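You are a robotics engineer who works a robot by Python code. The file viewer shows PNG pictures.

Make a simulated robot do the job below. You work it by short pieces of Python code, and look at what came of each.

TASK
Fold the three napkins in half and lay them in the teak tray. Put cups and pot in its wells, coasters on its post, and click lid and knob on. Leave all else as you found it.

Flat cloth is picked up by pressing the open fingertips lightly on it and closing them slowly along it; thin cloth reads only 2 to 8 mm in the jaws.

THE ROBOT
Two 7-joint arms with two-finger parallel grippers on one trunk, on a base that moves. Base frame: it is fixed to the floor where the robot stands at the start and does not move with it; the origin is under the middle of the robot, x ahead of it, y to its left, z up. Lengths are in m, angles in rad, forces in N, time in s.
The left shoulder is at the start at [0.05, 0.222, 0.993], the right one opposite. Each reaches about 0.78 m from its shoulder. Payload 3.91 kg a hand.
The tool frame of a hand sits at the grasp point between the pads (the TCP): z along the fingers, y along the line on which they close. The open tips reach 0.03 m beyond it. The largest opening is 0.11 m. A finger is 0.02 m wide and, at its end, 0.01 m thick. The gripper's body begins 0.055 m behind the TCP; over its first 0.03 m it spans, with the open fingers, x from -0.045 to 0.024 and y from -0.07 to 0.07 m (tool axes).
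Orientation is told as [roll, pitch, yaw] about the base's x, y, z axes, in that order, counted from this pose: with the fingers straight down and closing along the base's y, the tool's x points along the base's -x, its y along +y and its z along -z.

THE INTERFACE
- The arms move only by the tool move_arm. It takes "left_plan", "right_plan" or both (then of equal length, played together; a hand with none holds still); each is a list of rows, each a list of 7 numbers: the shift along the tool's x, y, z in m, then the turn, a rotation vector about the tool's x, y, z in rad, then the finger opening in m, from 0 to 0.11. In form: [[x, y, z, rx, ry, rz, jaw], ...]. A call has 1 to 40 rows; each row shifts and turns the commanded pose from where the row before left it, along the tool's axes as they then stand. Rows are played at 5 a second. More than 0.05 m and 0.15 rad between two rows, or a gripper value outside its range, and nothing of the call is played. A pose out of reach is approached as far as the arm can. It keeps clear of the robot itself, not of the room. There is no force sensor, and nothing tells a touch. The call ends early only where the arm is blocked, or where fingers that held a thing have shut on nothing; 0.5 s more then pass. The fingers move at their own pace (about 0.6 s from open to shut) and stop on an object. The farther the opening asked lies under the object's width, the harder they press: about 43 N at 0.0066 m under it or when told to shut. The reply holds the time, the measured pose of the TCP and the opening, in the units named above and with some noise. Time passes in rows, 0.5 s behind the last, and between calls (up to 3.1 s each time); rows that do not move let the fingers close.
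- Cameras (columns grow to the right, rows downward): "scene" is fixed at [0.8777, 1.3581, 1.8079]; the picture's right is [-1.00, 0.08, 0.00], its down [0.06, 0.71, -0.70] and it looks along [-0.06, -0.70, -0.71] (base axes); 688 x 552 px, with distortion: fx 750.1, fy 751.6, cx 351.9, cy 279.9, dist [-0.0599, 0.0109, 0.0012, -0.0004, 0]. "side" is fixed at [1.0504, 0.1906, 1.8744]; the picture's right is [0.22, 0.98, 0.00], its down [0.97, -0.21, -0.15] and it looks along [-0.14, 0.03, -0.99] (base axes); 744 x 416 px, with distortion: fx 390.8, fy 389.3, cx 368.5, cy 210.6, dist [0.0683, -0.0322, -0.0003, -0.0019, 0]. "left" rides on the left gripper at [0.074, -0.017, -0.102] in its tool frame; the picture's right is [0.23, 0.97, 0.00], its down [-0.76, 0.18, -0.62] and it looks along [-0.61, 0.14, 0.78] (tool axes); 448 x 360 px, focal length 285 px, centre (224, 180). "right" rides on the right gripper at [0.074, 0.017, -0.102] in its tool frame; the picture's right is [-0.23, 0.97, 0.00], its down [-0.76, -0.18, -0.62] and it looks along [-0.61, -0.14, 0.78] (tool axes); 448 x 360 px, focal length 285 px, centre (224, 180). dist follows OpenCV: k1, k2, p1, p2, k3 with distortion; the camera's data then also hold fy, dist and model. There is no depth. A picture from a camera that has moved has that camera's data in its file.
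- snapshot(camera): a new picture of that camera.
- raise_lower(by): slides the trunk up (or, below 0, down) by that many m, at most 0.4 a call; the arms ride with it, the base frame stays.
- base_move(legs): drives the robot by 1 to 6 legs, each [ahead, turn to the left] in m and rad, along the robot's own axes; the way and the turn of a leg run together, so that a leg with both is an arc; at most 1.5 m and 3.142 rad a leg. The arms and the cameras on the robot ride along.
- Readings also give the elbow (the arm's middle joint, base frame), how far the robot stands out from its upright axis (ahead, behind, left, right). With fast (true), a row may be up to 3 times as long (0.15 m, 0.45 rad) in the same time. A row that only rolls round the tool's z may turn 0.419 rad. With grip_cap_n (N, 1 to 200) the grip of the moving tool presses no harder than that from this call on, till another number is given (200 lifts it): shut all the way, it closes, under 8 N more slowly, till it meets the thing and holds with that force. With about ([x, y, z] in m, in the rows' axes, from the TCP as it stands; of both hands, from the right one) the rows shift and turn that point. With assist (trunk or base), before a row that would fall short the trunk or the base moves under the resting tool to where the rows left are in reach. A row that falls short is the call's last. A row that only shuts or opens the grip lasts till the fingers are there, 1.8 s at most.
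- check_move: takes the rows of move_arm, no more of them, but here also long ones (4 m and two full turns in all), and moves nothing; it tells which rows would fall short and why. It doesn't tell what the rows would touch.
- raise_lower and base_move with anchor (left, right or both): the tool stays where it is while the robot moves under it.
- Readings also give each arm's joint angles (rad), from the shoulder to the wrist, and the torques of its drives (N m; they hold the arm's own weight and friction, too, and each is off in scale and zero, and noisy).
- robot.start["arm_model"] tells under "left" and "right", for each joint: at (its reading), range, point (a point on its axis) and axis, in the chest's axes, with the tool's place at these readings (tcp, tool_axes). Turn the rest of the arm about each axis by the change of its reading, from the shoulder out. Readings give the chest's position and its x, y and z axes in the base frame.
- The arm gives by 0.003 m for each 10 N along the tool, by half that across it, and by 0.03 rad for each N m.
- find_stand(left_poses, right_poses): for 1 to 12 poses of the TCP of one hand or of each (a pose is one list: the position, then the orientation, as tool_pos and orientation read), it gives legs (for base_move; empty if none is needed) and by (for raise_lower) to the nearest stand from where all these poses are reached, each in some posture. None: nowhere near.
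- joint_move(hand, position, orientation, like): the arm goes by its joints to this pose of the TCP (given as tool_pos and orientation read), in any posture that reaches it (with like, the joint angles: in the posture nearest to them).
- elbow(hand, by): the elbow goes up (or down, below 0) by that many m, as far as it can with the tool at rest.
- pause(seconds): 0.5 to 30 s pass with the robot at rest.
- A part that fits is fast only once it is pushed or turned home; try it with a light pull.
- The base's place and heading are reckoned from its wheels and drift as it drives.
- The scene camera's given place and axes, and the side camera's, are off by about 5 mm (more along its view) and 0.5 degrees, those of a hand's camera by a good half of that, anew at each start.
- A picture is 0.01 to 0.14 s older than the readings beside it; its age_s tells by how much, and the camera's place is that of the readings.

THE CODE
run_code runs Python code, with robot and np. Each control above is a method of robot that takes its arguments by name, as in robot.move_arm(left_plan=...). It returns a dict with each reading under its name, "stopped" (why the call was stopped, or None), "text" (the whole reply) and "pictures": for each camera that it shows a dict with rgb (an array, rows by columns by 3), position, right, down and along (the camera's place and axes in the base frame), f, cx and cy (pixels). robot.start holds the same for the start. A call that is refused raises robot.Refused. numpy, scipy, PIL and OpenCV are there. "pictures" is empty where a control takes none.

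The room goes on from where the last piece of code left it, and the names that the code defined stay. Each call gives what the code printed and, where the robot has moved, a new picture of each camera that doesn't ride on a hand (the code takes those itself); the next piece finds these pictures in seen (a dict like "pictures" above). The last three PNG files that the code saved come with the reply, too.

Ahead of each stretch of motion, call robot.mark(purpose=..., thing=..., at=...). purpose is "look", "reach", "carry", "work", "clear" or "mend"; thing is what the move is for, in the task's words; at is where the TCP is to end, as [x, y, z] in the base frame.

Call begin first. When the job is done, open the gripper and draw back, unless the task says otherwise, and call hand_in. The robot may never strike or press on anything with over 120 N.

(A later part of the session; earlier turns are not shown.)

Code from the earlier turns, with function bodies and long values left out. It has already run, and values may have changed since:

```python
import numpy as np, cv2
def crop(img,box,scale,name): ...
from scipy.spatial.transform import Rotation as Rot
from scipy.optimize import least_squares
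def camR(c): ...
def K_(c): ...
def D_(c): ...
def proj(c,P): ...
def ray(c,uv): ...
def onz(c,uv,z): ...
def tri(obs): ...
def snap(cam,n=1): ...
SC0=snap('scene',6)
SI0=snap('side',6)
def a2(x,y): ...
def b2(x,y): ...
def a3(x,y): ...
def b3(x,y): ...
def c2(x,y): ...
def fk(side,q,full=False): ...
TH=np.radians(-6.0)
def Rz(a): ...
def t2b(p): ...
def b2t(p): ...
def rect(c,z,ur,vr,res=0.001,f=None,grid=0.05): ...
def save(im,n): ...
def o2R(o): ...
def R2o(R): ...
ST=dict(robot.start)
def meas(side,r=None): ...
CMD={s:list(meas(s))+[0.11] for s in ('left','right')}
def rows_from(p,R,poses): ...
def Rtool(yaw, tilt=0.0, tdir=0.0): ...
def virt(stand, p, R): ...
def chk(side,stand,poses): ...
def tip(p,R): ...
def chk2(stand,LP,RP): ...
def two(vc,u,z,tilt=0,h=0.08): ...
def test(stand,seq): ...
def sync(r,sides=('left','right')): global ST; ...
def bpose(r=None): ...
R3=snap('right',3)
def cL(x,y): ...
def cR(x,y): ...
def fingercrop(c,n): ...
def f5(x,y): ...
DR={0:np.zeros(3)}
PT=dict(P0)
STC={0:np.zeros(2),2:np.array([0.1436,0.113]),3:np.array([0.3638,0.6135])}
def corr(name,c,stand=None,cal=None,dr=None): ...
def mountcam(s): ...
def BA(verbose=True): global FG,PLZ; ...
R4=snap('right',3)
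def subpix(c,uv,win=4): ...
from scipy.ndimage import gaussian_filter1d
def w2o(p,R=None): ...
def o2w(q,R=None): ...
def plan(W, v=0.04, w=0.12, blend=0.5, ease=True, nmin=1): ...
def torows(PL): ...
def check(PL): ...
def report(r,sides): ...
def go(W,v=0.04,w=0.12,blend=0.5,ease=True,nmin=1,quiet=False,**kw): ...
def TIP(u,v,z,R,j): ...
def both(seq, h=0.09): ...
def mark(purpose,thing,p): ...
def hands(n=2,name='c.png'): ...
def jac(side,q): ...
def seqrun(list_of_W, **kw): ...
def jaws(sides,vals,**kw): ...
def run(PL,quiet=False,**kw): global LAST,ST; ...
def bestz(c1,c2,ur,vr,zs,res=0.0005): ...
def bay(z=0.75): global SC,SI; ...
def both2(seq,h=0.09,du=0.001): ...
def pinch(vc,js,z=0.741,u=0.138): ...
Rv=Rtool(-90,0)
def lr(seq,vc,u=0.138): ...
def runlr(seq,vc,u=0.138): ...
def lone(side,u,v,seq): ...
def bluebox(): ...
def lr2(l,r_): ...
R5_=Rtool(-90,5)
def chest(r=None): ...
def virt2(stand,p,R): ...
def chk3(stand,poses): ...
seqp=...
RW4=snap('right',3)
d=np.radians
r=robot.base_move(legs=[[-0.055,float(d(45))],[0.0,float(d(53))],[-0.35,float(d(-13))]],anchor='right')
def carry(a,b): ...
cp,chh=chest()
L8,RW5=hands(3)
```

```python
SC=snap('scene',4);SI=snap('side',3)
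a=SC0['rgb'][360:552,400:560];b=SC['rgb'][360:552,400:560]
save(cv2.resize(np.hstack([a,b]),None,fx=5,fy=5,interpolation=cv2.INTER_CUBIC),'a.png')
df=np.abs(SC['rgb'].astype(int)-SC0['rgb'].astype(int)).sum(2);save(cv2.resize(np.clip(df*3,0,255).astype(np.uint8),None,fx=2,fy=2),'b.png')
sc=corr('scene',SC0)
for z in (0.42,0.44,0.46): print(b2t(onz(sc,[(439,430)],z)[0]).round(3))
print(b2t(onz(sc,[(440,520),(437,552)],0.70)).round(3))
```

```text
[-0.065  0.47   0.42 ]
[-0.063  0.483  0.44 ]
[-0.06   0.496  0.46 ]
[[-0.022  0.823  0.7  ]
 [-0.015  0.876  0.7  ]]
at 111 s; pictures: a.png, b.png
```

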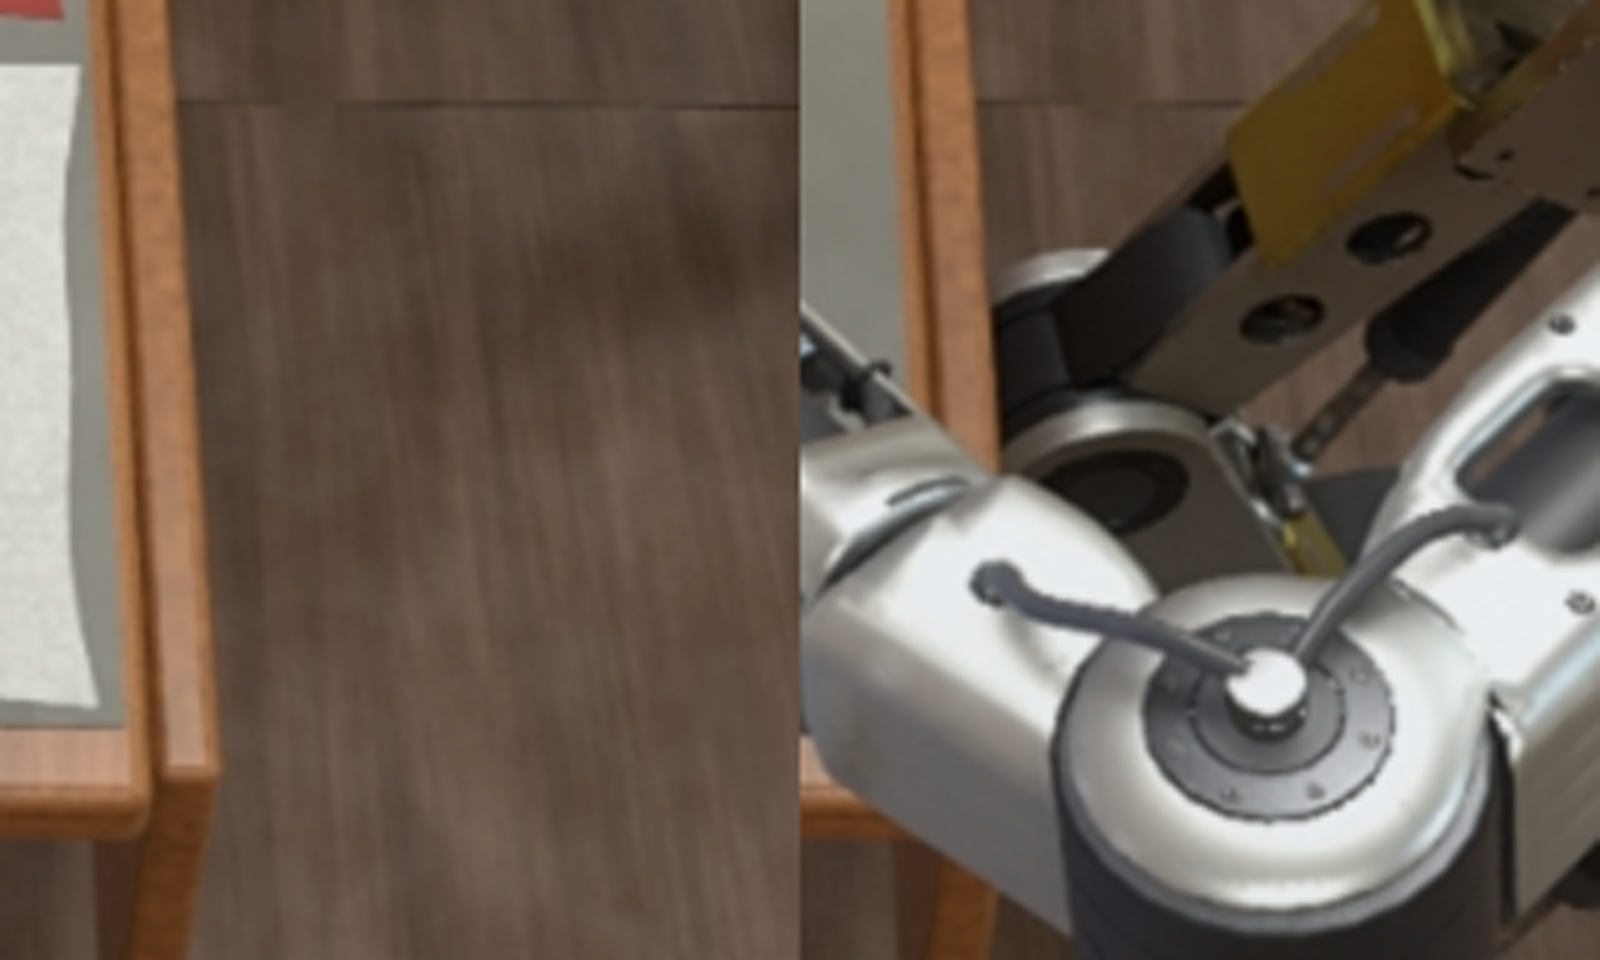

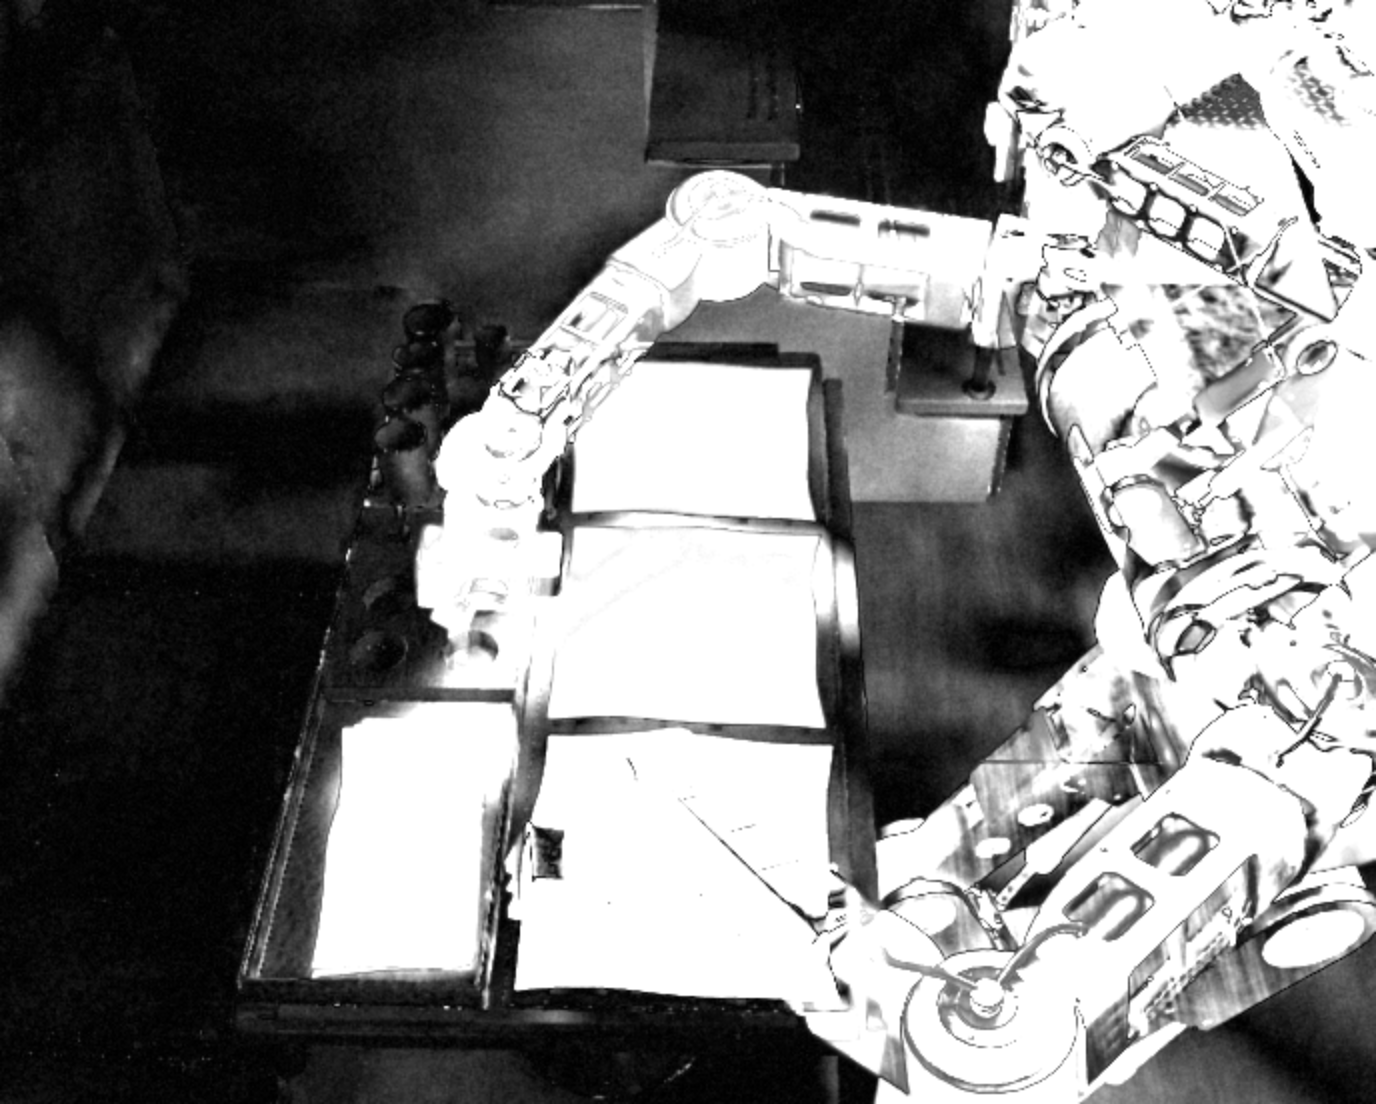

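```python
print(RW4['position'],RW5['position'],RW4['along'],RW5['along'])
for c,st in ((RW4,4),(RW5,5)):
    cc=corr('right',c,st);print([np.round(2*(np.array([447,359])-proj(cc,PT[k])[0])+[896,0],0) for k in ('w4','w3')])
```

```text
[1.0052 0.5628 0.9847] [1.0051 0.5718 0.9844] [-0.1425 -0.5934 -0.7922] [-0.1317 -0.5947 -0.793 ]
[array([1054.,  473.]), array([1066.,  351.])]
[array([1059.,  449.]), array([1072.,  332.])]
at 111 s; pictures: none, as the robot has not moved
```

```python
mark('mend','cups',[0.215,0.545,0.88])
r=robot.base_move(legs=[[-0.082,0.0]]);sync(r);print(r['stopped'])
cp,chh=chest();hh=np.degrees(chh+DR[5][2]-TH);print('origin',o2w(cp),hh)
if not r['stopped']:
    mark('reach','cups',o2w(meas('right')[0]))
    r=robot.base_move(legs=[[0.0,float(d(99-hh))]],anchor='right');sync(r);print(r['text'])
    cp,chh=chest();hh=np.degrees(chh+DR[5][2]-TH);print('origin',o2w(cp),hh)
```

```text
None
origin [-0.34401879  0.58882668  1.1012    ] 8.79219719450953
time: 121.6
left_tool_pos: [0.4532, 1.1306, 0.8588]
left_orientation: [0.389, -0.005, -0.473]
left_gripper_width: 0.0198
left_joint angles: [1.574, 0.674, -1.791, 1.768, 1.161, -1.19, -0.368]
left_joint torques: [11.88, -0.26, 6.14, 0.12, -0.32, 0.13, -0.05]
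left_elbow: [0.139, 1.045, 1.097]
right_tool_pos: [0.9078, 0.4996, 0.8796]
right_orientation: [0.093, 0.003, -1.667]
right_gripper_width: 0.0398
right_joint angles: [1.765, 2.318, -1.754, 2.133, -1.78, 1.557, -0.546]
right_joint torques: [-2.43, -1.1, 4.55, 0.42, -0.07, 0.16, -0.06]
right_elbow: [0.702, 0.282, 1.061]
trunk travel left (down, up): [-0.343, 0.14]
robot x, y, heading: [0.3565, 0.6067, 1.104]
stands out: [0.54, 0.29, 0.46, 0.6]
chest position: [0.3565, 0.6054, 1.1006]
chest axes: [[0.4499, 0.8931, 0.0], [-0.8931, 0.4499, 0.0], [0.0, 0.0, 1.0]]
cut short: leg 1
origin [-0.34382016  0.58885012  1.1006    ] 69.9924774454091
at 122 s; pictures: scene, side
```

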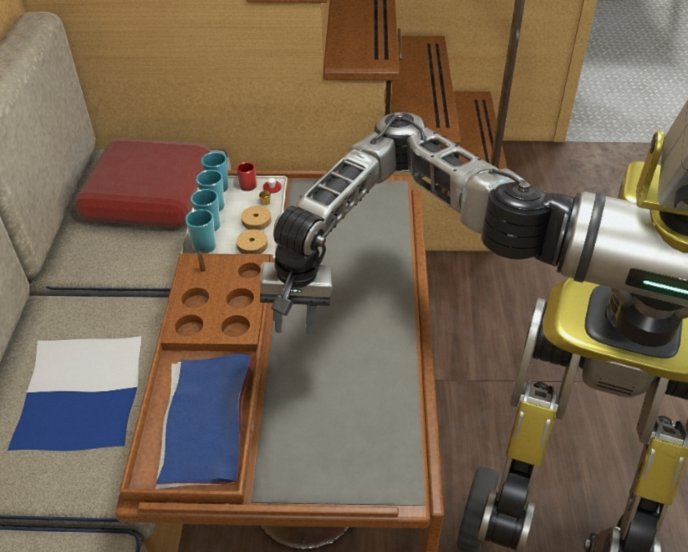

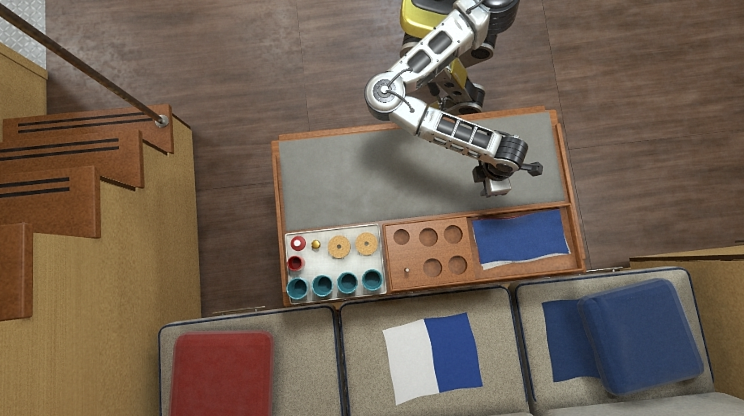

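```python
mark('reach','cups',[0.22,0.34,0.88])
r=robot.base_move(legs=[[0.0,float(d(31))],[-0.255,0.0],[-0.115,float(d(-14))]]);sync(r);print(r['text'])
STC[6]=np.array(r['chest position'][:2]);carry(5,6);STAND=6
cp,chh=chest();hh=np.degrees(chh+DR[6][2]-TH);print('origin',o2w(cp),hh,'hand',o2w(meas('right')[0]))
L8,RW6=hands(3)
```

```text
time: 126.1
left_tool_pos: [0.3055, 0.7634, 0.8594]
left_orientation: [0.389, -0.005, -0.164]
left_gripper_width: 0.0198
left_joint angles: [1.573, 0.674, -1.789, 1.77, 1.161, -1.192, -0.37]
left_joint torques: [11.75, 0.72, 6.11, 0.01, -0.32, 0.13, -0.01]
left_elbow: [0.031, 0.587, 1.097]
right_tool_pos: [0.9304, 0.3011, 0.8796]
right_orientation: [0.093, 0.004, -1.358]
right_gripper_width: 0.0398
right_joint angles: [1.761, 2.318, -1.752, 2.133, -1.778, 1.553, -0.546]
right_joint torques: [-2.42, -1.23, 4.32, 0.38, -0.11, 0.12, -0.06]
right_elbow: [0.801, 0.031, 1.061]
trunk travel left (down, up): [-0.343, 0.14]
robot x, y, heading: [0.3763, 0.2345, 1.411]
stands out: [0.54, 0.29, 0.46, 0.6]
chest position: [0.3733, 0.2339, 1.1006]
chest axes: [[0.1568, 0.9876, 0.0003], [-0.9876, 0.1568, 0.0001], [0.0001, -0.0003, 1.0]]
origin [-0.28360467  0.22187793  1.1006    ] 87.70772457114472 hand [0.26178321 0.35389426 0.8796    ]
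at 126 s; pictures: scene, side, c.png
```

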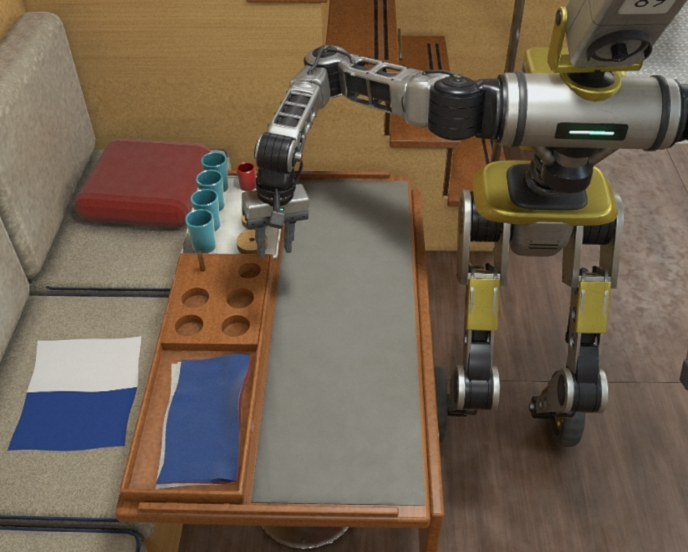

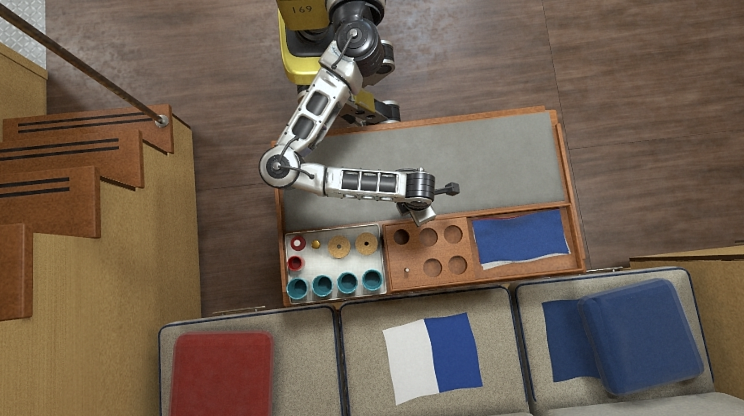

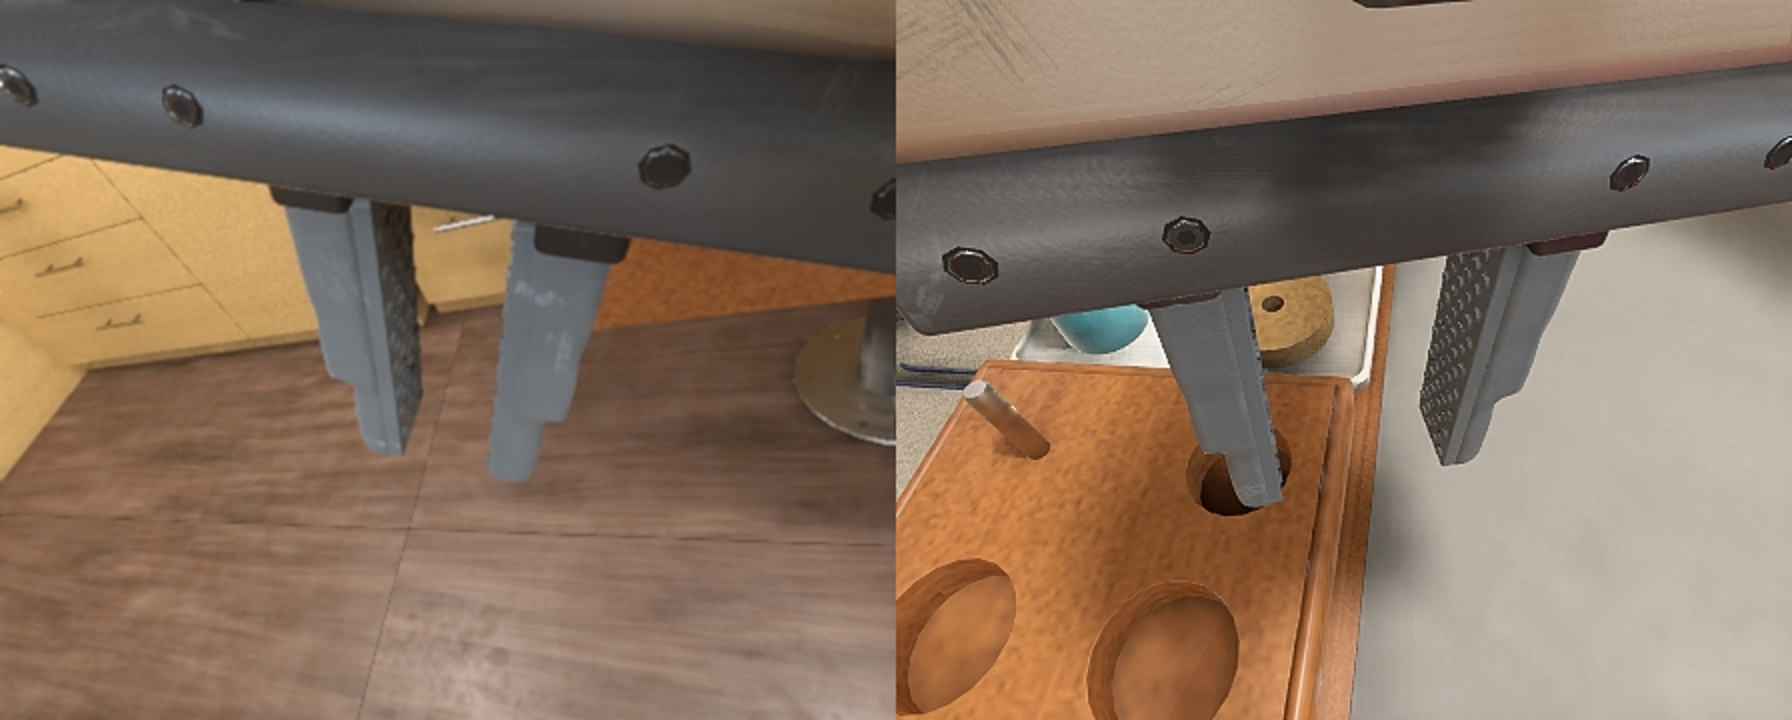

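```python
for i in range(4):
    p=robot.snapshot(camera='right')['pictures']['right'];print(p['position'],p['along'])
def tcam(name,c,stand=None,cal=None,dr=None,pe=None):
    cc=corr(name,c,stand,cal,dr);R=camR(cc)@Rz(TH);p=b2t(cc['position'])
    if pe is not None: p=p+pe[:3];R=R@Rot.from_rotvec(pe[3:]).as_matrix().T
    return dict(cc,position=p,right=R[0],down=R[1],along=R[2])
def gripmask(w,side='right'):
    c=corr(side,mountcam(side));m=np.zeros((360,448),np.uint8)
    a=cR(896,325);b=cR(1792,200)
    cv2.fillPoly(m,[np.int32([[447,a[1]-9],[0,b[1]-3],[0,359],[447,359]])],1)
    for sg in (1,-1):
        for (z0,z1,t) in ((0.010,0.0305,0.0115),(-0.02,0.013,0.018),(-0.06,-0.02,0.027)):
            P=[(x,sg*y,z) for x in (-0.0115,0.0115) for y in (w/2-0.001,w/2+t) for z in (z0,z1)]
            cv2.fillConvexPoly(m,cv2.convexHull(np.int32(proj(c,P))),1)
    return cv2.dilate(m,np.ones((3,3),np.uint8))
def circ(C,r,ang): return np.c_[C[0]+r*np.cos(ang),C[1]+r*np.sin(ang),np.full(len(ang),C[2])]
from scipy.ndimage import map_coordinates
def edges(c,C,r,k=3,mask=None,arc=(0,360),n=72,thr=4,pol=None,ch=None):
    ang=np.radians(np.linspace(arc[0],arc[1],max(6,int(n*(arc[1]-arc[0])/360)),endpoint=False))
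    p=proj(c,circ(C,r,ang));t=proj(c,circ(C,r,ang+0.01))-proj(c,circ(C,r,ang-0.01));t/=np.linalg.norm(t,axis=1,keepdims=True)
    nr=np.c_[t[:,1],-t[:,0]];o=proj(c,circ(C,r*1.05,ang))-p;nr*=np.sign((nr*o).sum(1))[:,None]
    im=c['rgb'].astype(np.float32);H_,W_=im.shape[:2];s=np.arange(-k-1,k+1.01,0.25);out=[]
    for q,nn,tt in zip(p,nr,t):
        if not(k+2<q[0]<W_-k-3 and k+2<q[1]<H_-k-3): continue
        pp=q+s[:,None]*nn
        if mask is not None and mask[np.int32(pp[:,1]+.5),np.int32(pp[:,0]+.5)].any(): continue
        pr=np.mean([np.stack([map_coordinates(im[...,i],[(pp+dd*tt)[:,1],(pp+dd*tt)[:,0]],order=1,mode='nearest') for i in range(3)],1) for dd in (-1,0,1)],0)
        g=np.gradient(gaussian_filter1d(pr,2.5,axis=0,mode='nearest'),0.25,axis=0)
        g=np.linalg.norm(g,axis=1) if ch is None else g@np.array(ch,float)
        i=4+np.argmax(g[4:-4])
        if g[i]<thr or i==4 or i==len(g)-5: continue
        dl=0.5*(g[i-1]-g[i+1])/(g[i-1]-2*g[i]+g[i+1]-1e-9);out.append(q+(s[i]+0.25*dl)*nn)
    return np.array(out).reshape(-1,2)
def cres(c,E,C,r):
    # signed pixel distance of edge points from the projected circle
    P=onz(c,E,C[2]);a=np.arctan2(P[:,1]-C[1],P[:,0]-C[0])
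    p=proj(c,circ(C,r,a));t=proj(c,circ(C,r,a+0.01))-p;t/=np.linalg.norm(t,axis=1,keepdims=True)
    return (E-p)[:,0]*t[:,1]-(E-p)[:,1]*t[:,0]
def fitc(c,C,r,fixr=False,ks=(6,3,2),**kw):
    C=np.array(C,float)
    for k in ks:
        E=edges(c,C,r,k,**kw)
        if len(E)<5: return C,r,E,9
        f=lambda x:cres(c,E,np.r_[x[:2],C[2]],r if fixr else x[2])
        s=least_squares(f,np.r_[C[:2]] if fixr else np.r_[C[:2],r],x_scale=0.001,loss='cauchy',f_scale=0.4)
        C=np.r_[s.x[:2],C[2]];r=r if fixr else s.x[2]
    ok=np.abs(s.fun)<0.9
    return C,r,E[ok],float(np.std(s.fun[ok]))
def show(c,items,name='a.png',box=None,sc=4,flip=True):
    im=c['rgb'];x0,y0,x1,y1=box or (0,0,im.shape[1],min(im.shape[0],240) if flip else im.shape[0])
    big=cv2.resize(im[y0:y1,x0:x1],None,fx=sc,fy=sc,interpolation=cv2.INTER_CUBIC)
    for it in items:
        if isinstance(it,tuple):
            p=proj(c,circ(it[0],it[1],np.linspace(0,2*np.pi,73)));col=it[2] if len(it)>2 else (0,255,0)
            cv2.polylines(big,[np.int32(((p-[x0,y0]+.5)*sc-.5)*16)],False,col,1,cv2.LINE_AA,4)
        else:
            for q in it: cv2.circle(big,tuple(np.int32((q-[x0,y0]+.5)*sc)),1,(255,0,255),-1)
    big=np.ascontiguousarray(big[::-1,::-1]) if flip else big
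    if name: save(big,name)
    return big
G={k:b2t(v) for k,v in PT.items()}
c=tcam('right',RW6,6)
man={'posttop':cR(975,391),'w1':cR(1163,660),'wellpot':cR(1238,467),'coaster2':cR(1273,303)}
for k,uv in man.items(): print(k,onz(c,[uv],G[k][2])[0].round(4),G[k].round(4))
```

```text
[0.924  0.3739 0.9848] [ 0.06   -0.6049 -0.7941]
[0.924  0.3739 0.9848] [ 0.06   -0.6049 -0.7941]
[0.924  0.3739 0.9848] [ 0.06   -0.6049 -0.7941]
[0.924  0.3739 0.9848] [ 0.06   -0.6049 -0.7941]
posttop [0.4172 0.3209 0.8163] [0.4188 0.3368 0.8163]
w1 [0.3344 0.3981 0.7698] [0.3371 0.4121 0.7698]
wellpot [0.3239 0.3241 0.7698] [0.3285 0.3373 0.7698]
coaster2 [0.3286 0.2231 0.7618] [0.3356 0.2379 0.7618]
at 126 s; pictures: none, as the robot has not moved
```

```python
DR[6][:2]+=(Rz(TH)@np.array([0.0035,0.0145,0]))[:2]
RAD={'w1':0.026,'w2':0.026,'w3':0.026,'w4':0.026,'wellpot':0.0222,'posttop':0.004,'cup1':0.027,'cup2':0.027,'cup3':0.027,'cup4':0.027,'coaster1':0.031,'coaster2':0.031}
IMS={}   # name -> (camname, record, stand, jaw)
IMS.update(SC0=('scene',SC0,None,None),SI0=('side',SI0,None,None),R3=('right',R3,3,0.11),R4=('right',R4,4,0.11),RW4=('right',RW4,4,0.04),RW5=('right',RW5,5,0.04),RW6=('right',RW6,6,0.04))
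PE={}
def icam(n):
    nm,rec,st,w=IMS[n];return tcam(nm,rec,st,pe=PE.get(n))
EOBS={}
def grab(n,keys,show_=True,name=None,box=None,sc=4,**kw):
    c=icam(n);w=IMS[n][3];m=gripmask(w) if w is not None else None;items=[]
    if 'mask' in kw: m=kw.pop('mask')
    for k in keys:
        C,r,E,sd=fitc(c,G[k],RAD[k],mask=m,**kw)
        if len(E)>=12 and sd<0.6:
            EOBS[(n,k)]=E;items+=[(C,r),E];print(n,k,((C-G[k])[:2]*1000).round(1),'r',round(r*1000,2),len(E),round(sd,2))
        else: print(n,k,'none')
    return show(c,items,name,box,sc,flip=w is not None)
W5=['w1','w2','w3','w4','wellpot']
a=grab('SC0',W5,box=(165,245,275,345),sc=6,ks=(2,1.5));b=grab('SI0',W5,box=(380,200,490,300),sc=6,ks=(2,1.5));save(np.hstack([a,b]),'a.png')
a=grab('R4',W5,ks=(3,2),sc=2);b=grab('RW4',['w2','w3','w4'],ks=(4,2),sc=2);e=grab('RW5',['w2','w3','w4'],ks=(4,2),sc=2);f=grab('R3',['w1','w2','wellpot'],ks=(3,2),sc=2);save(np.vstack([np.hstack([a,b]),np.hstack([e,f])]),'b.png')
grab('RW6',['w1','w3','wellpot','posttop'],name='c.png',ks=(5,3,2));
```

```text
SC0 w1 [0.7 0.4] r 25.99 72 0.1
SC0 w2 [0.9 0.3] r 26.05 72 0.1
SC0 w3 [0.4 0.7] r 26.09 72 0.11
SC0 w4 [0.3 0.1] r 25.9 72 0.13
SC0 wellpot [0.4 0.3] r 21.95 72 0.07
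SI0 w1 [ 0.4 -0.1] r 26.48 72 0.07
SI0 w2 [ 0.6 -0.2] r 26.33 72 0.07
SI0 w3 [0.  0.1] r 26.3 72 0.15
SI0 w4 [-0.  -0.5] r 26.35 72 0.11
SI0 wellpot [-0.1  0.1] r 22.48 72 0.08
R4 w1 [ 0.6 -0.3] r 26.3 72 0.13
R4 w2 [ 1.1 -0.4] r 26.29 72 0.08
R4 w3 [ 0.7 -0.3] r 26.02 37 0.11
R4 w4 [ 0.6 -0.5] r 26.0 37 0.09
R4 wellpot [ 0.2 -0.1] r 22.22 57 0.09
RW4 w2 [0.7 0.6] r 25.96 22 0.11
RW4 w3 [ 1.  -0.2] r 26.67 32 0.1
RW4 w4 [0.9 0.4] r 26.44 72 0.15
RW5 w2 [ 1.4 -1.5] r 26.83 23 0.12
RW5 w3 [-0.  -2.8] r 27.26 21 0.15
RW5 w4 [ 0.6 -1.8] r 26.45 61 0.14
R3 w1 [1.3 0.1] r 26.08 38 0.13
R3 w2 [2.1 0.3] r 26.31 38 0.1
R3 wellpot [ 1.1 -0. ] r 22.17 48 0.07
RW6 w1 [0.9 0.6] r 26.32 49 0.21
RW6 w3 [ 1.  -1.5] r 26.4 44 0.16
RW6 wellpot none
RW6 posttop [ 2.7 -2.5] r 4.11 72 0.13
at 126 s; pictures: a.png, b.png, c.png
```

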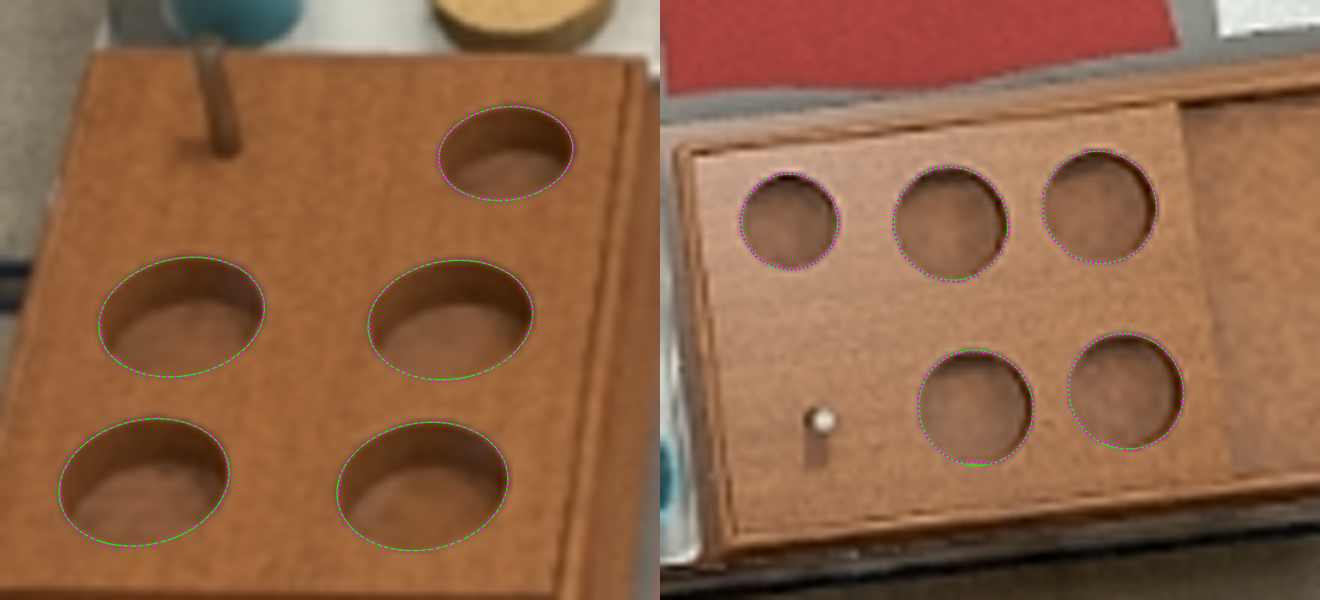

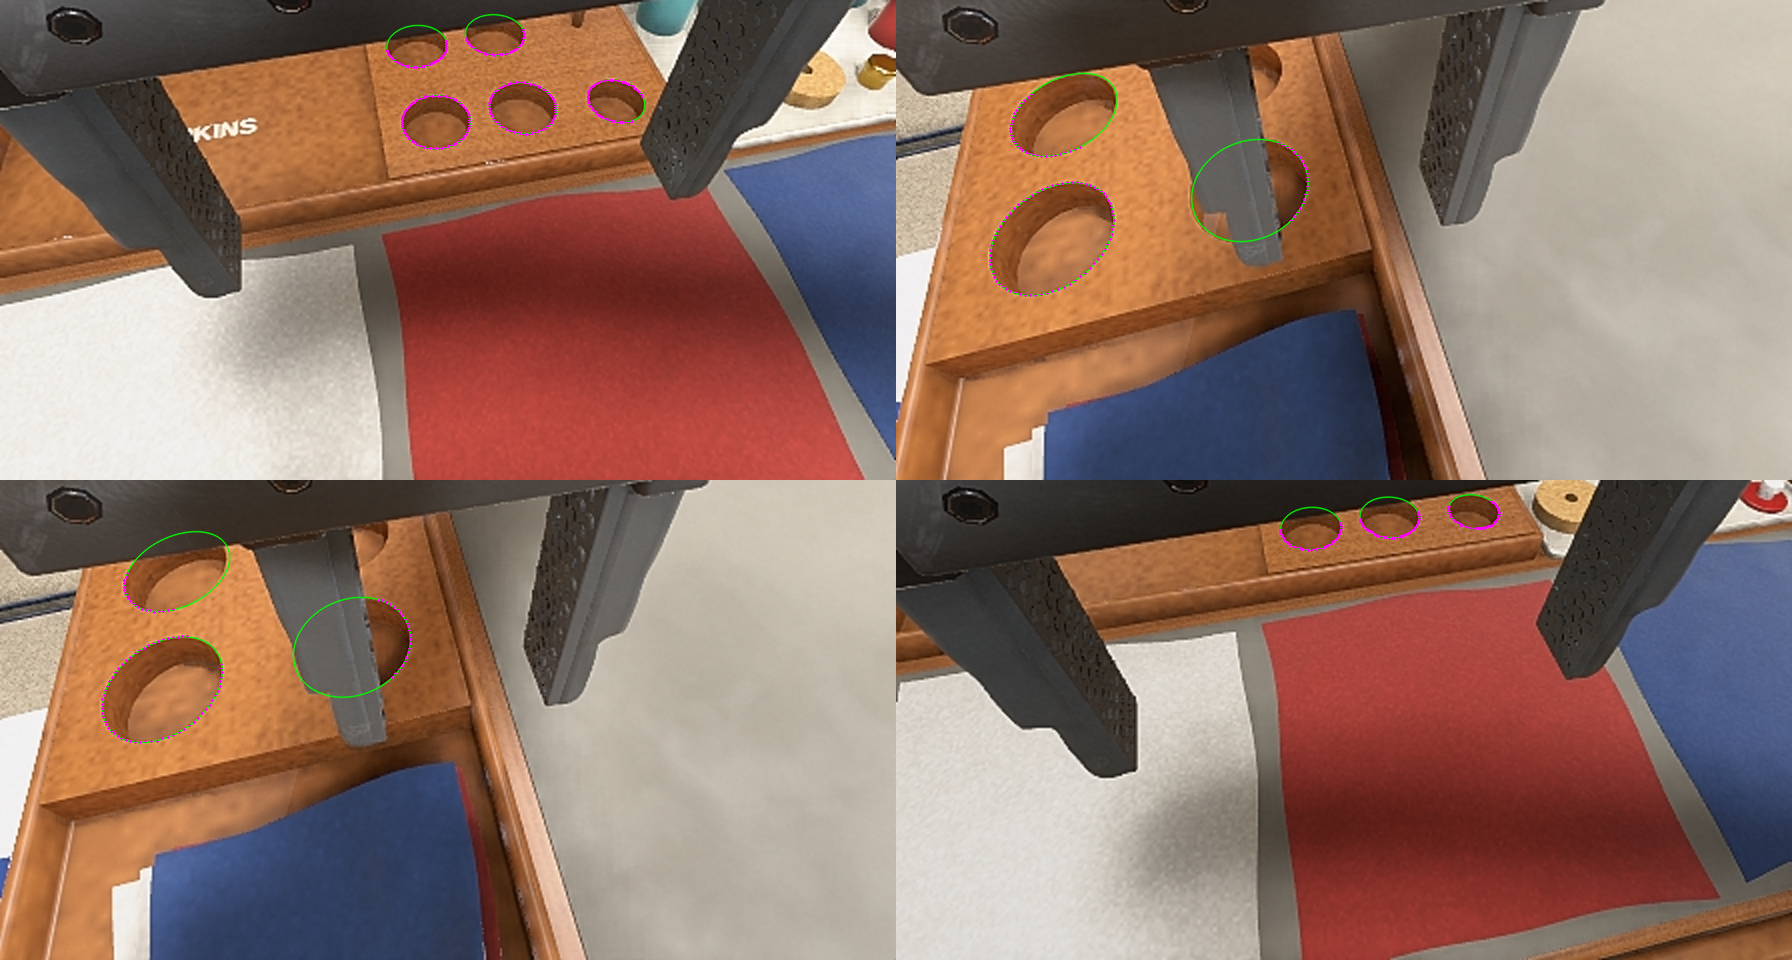

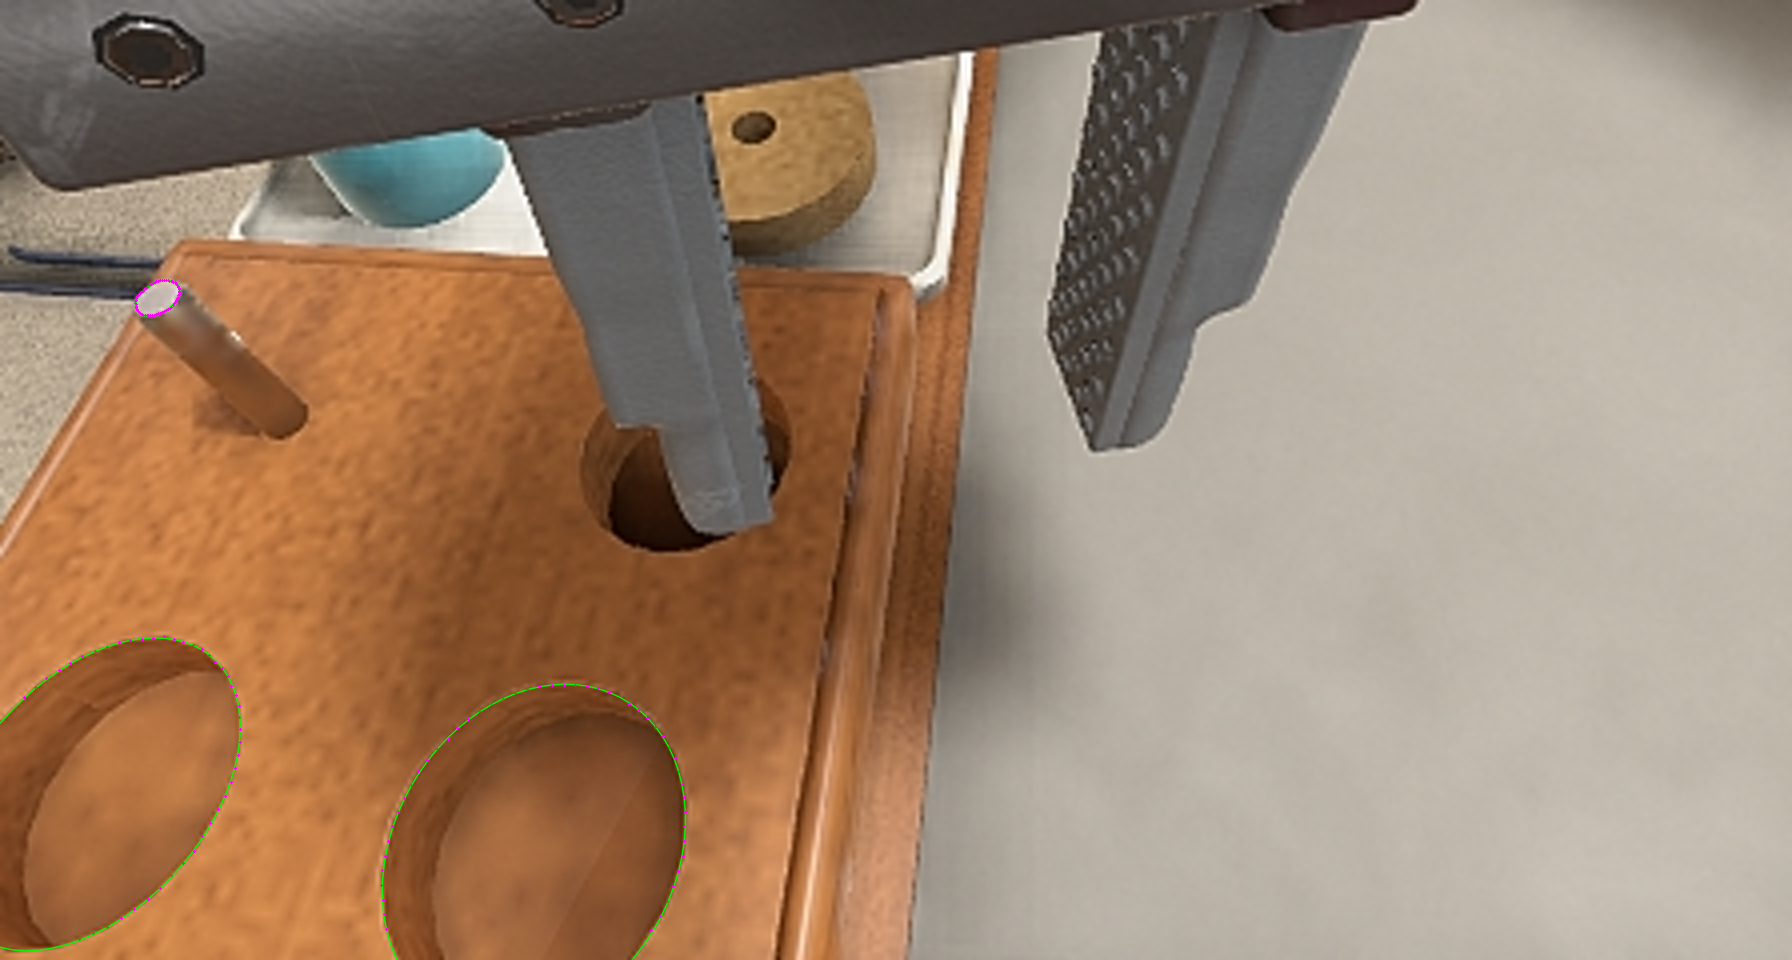

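```python
def P_(u,v,z,j,R=None): return (np.array([u,v,z],float),Rv if R is None else R,j)
def shot(n,w=None,k=3):
    rec=snap('right',k);IMS[n]=('right',rec,STAND,ST['right_gripper_width'] if w is None else w);return rec
CMD['right'][2]=0.04
mark('reach','cup',[0.435,0.242,0.815])
r=go({'right':[P_(0.435,0.246,0.895,0.078)]},v=0.04)
rec=shot('H1');c=icam('H1')
show(c,[(G[k],RAD[k]) for k in ('cup4','cup3','cup2','coaster2','coaster1')],'a.png');
```

```text
right at [0.4351 0.2461 0.8949] err mm [ 0.1  0.1 -0.1] rot [ 0.1  -0.13  0.01] jaw 0.0779 q [1.733, 2.231, -1.62, 1.29, -1.688, 1.616, -0.984] tq [-3.92, -1.74, 4.43, 0.49, 0.04, 0.1, -0.03]
t 128.5 chest [0.3733, 0.2336, 1.1013] stopped None
at 129 s; pictures: scene, side, a.png
```

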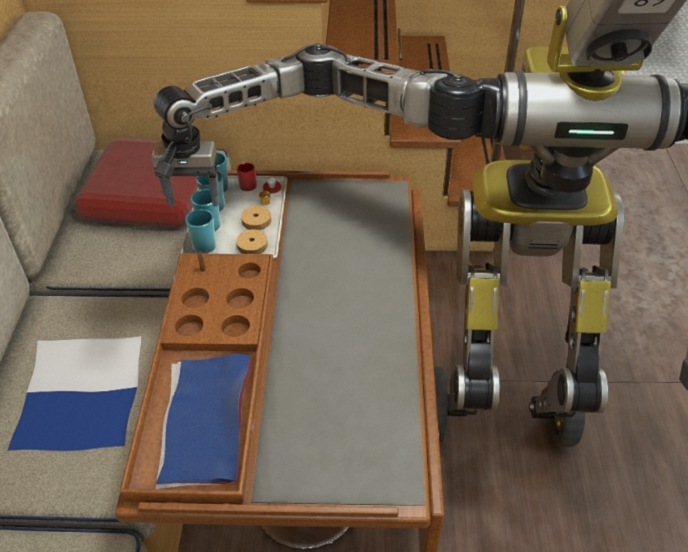

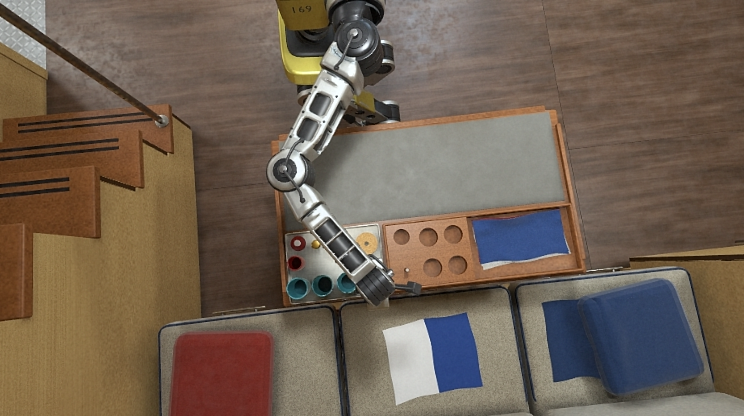

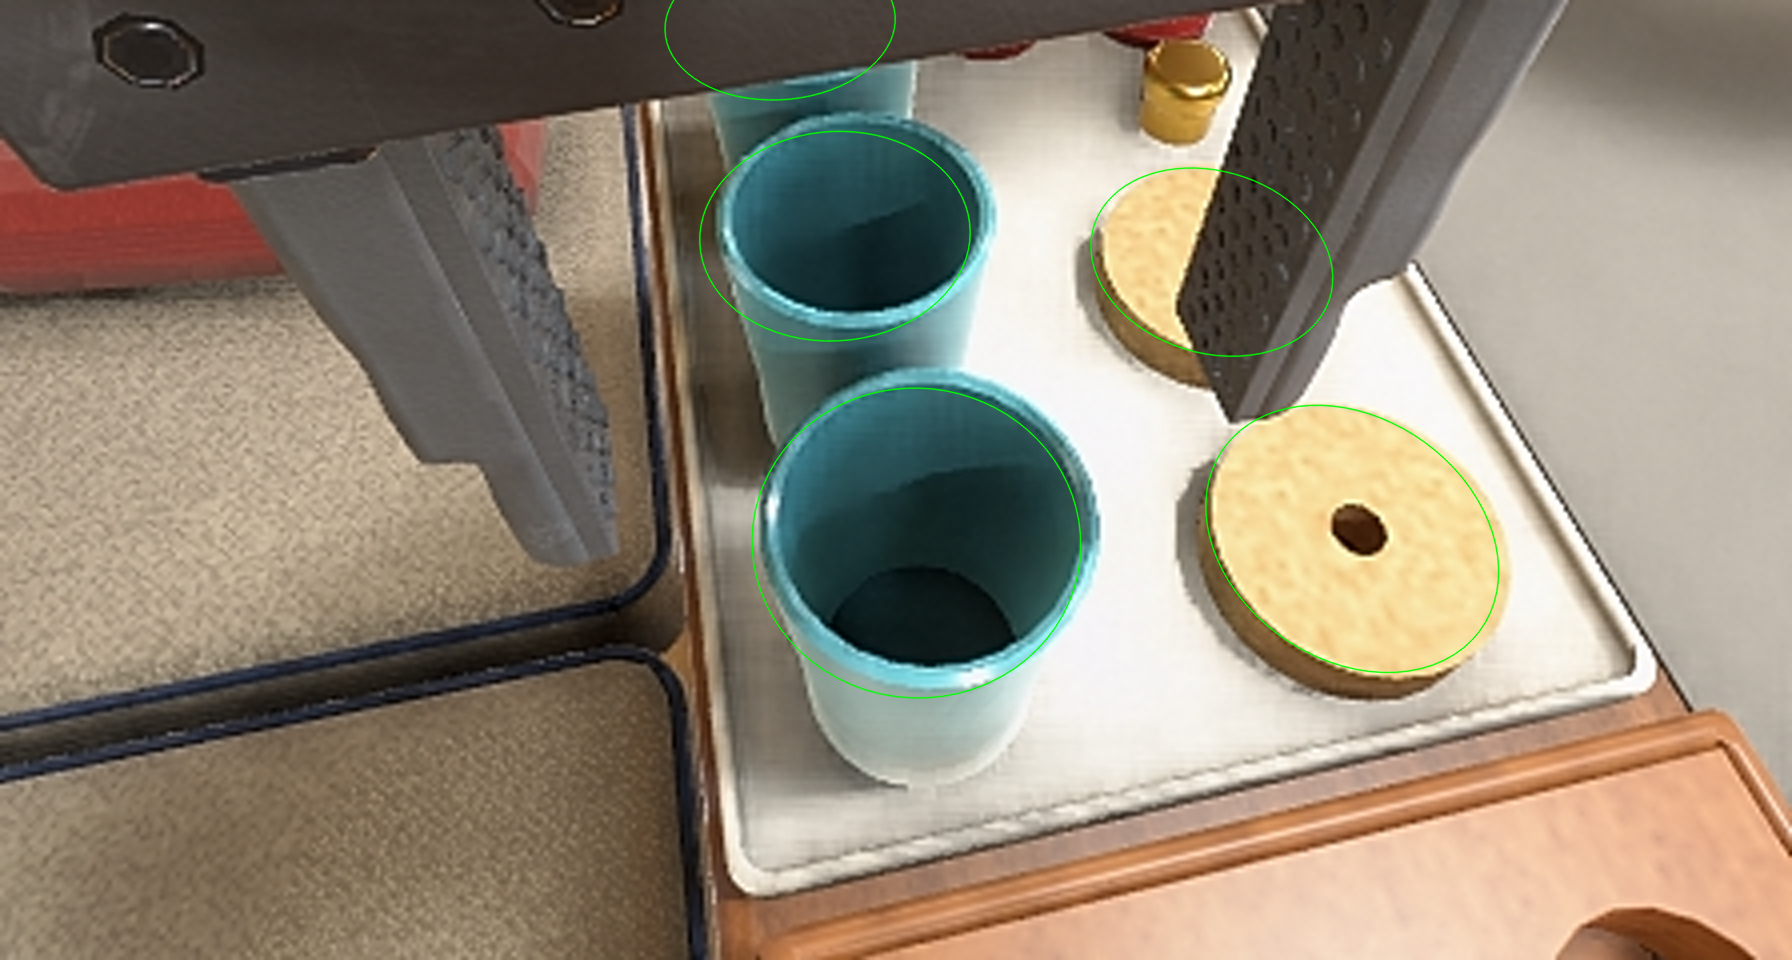

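```python
for k in ('cup1','cup2','cup3','cup4'): RAD[k]=0.0245
for k in ('coaster1','coaster2'): G[k+'h']=G[k].copy();RAD[k+'h']=0.0055
LUM=(0.3,0.6,0.6)
def grab2(n,k,C0=None,r0=None,**kw):
    c=icam(n);w=IMS[n][3];m=kw.pop('mask',gripmask(w) if w is not None else None)
    C,r,E,sd=fitc(c,G[k] if C0 is None else C0,RAD[k] if r0 is None else r0,mask=m,**kw)
    if len(E)>=10 and sd<0.6:
        EOBS[(n,k)]=E;print(n,k,((C-G[k])[:2]*1000).round(1),'r',round(r*1000,2),len(E),round(sd,2));return [(C,r),E]
    print(n,k,'none',len(E),sd);return []
it=[];c=icam('H1')
for k in ('cup4','cup3'): it+=grab2('H1',k,G[k]+[-0.0025,-0.003,0],ks=(3,2,1.5),ch=LUM)
it+=grab2('H1','coaster2',G['coaster2']+[-0.001,0,0],ks=(2,1.5),ch=(-1,0,1),arc=(150,390))
it+=grab2('H1','coaster2h',G['coaster2']+[-0.001,0,0],ks=(3,2),ch=LUM)
show(c,it,'a.png');del EOBS[('H1','coaster2')]
it=[]
for k in ('cup1','cup2','cup3','cup4'): it+=grab2('SC0',k,ks=(1.5,1),ch=LUM)
for k in ('coaster1h','coaster2h'): it+=grab2('SC0',k,ks=(1.5,1),ch=LUM,n=24)
a=show(icam('SC0'),it,None,(175,140,295,260),7,False);it=[]
for k in ('cup1','cup2','cup3','cup4'): it+=grab2('SI0',k,ks=(1.5,1),ch=LUM)
for k in ('coaster1h','coaster2h'): it+=grab2('SI0',k,ks=(1.5,1),ch=LUM,n=24)
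b=show(icam('SI0'),it,None,(275,200,395,320),7,False);save(np.hstack([a,b]),'b.png')
it=grab2('RW6','coaster2h',ks=(3,2),ch=LUM,n=36,mask=None)
```

```text
H1 cup4 [-2.7 -2.3] r 25.17 70 0.11
H1 cup3 [-5.  -3.5] r 25.23 72 0.19
H1 coaster2 [-1.   1.1] r 32.07 31 0.22
H1 coaster2h [-1.9  0.7] r 5.85 72 0.11
SC0 cup1 [ 0.5 -3.4] r 23.26 72 0.15
SC0 cup2 [ 0.2 -3.8] r 23.45 72 0.16
SC0 cup3 [ 0.7 -3. ] r 23.58 72 0.18
SC0 cup4 [ 1.3 -2.8] r 23.55 72 0.15
Traceback (most recent call last):
  File "code62", line 18, in <module>
    for k in ('coaster1h','coaster2h'): it+=grab2('SC0',k,ks=(1.5,1),ch=LUM,n=24)
                                            ~~~~~^^^^^^^^^^^^^^^^^^^^^^^^^^^^^^^^
TypeError: grab2() got multiple values for argument 'n'
at 129 s; pictures: a.png
```

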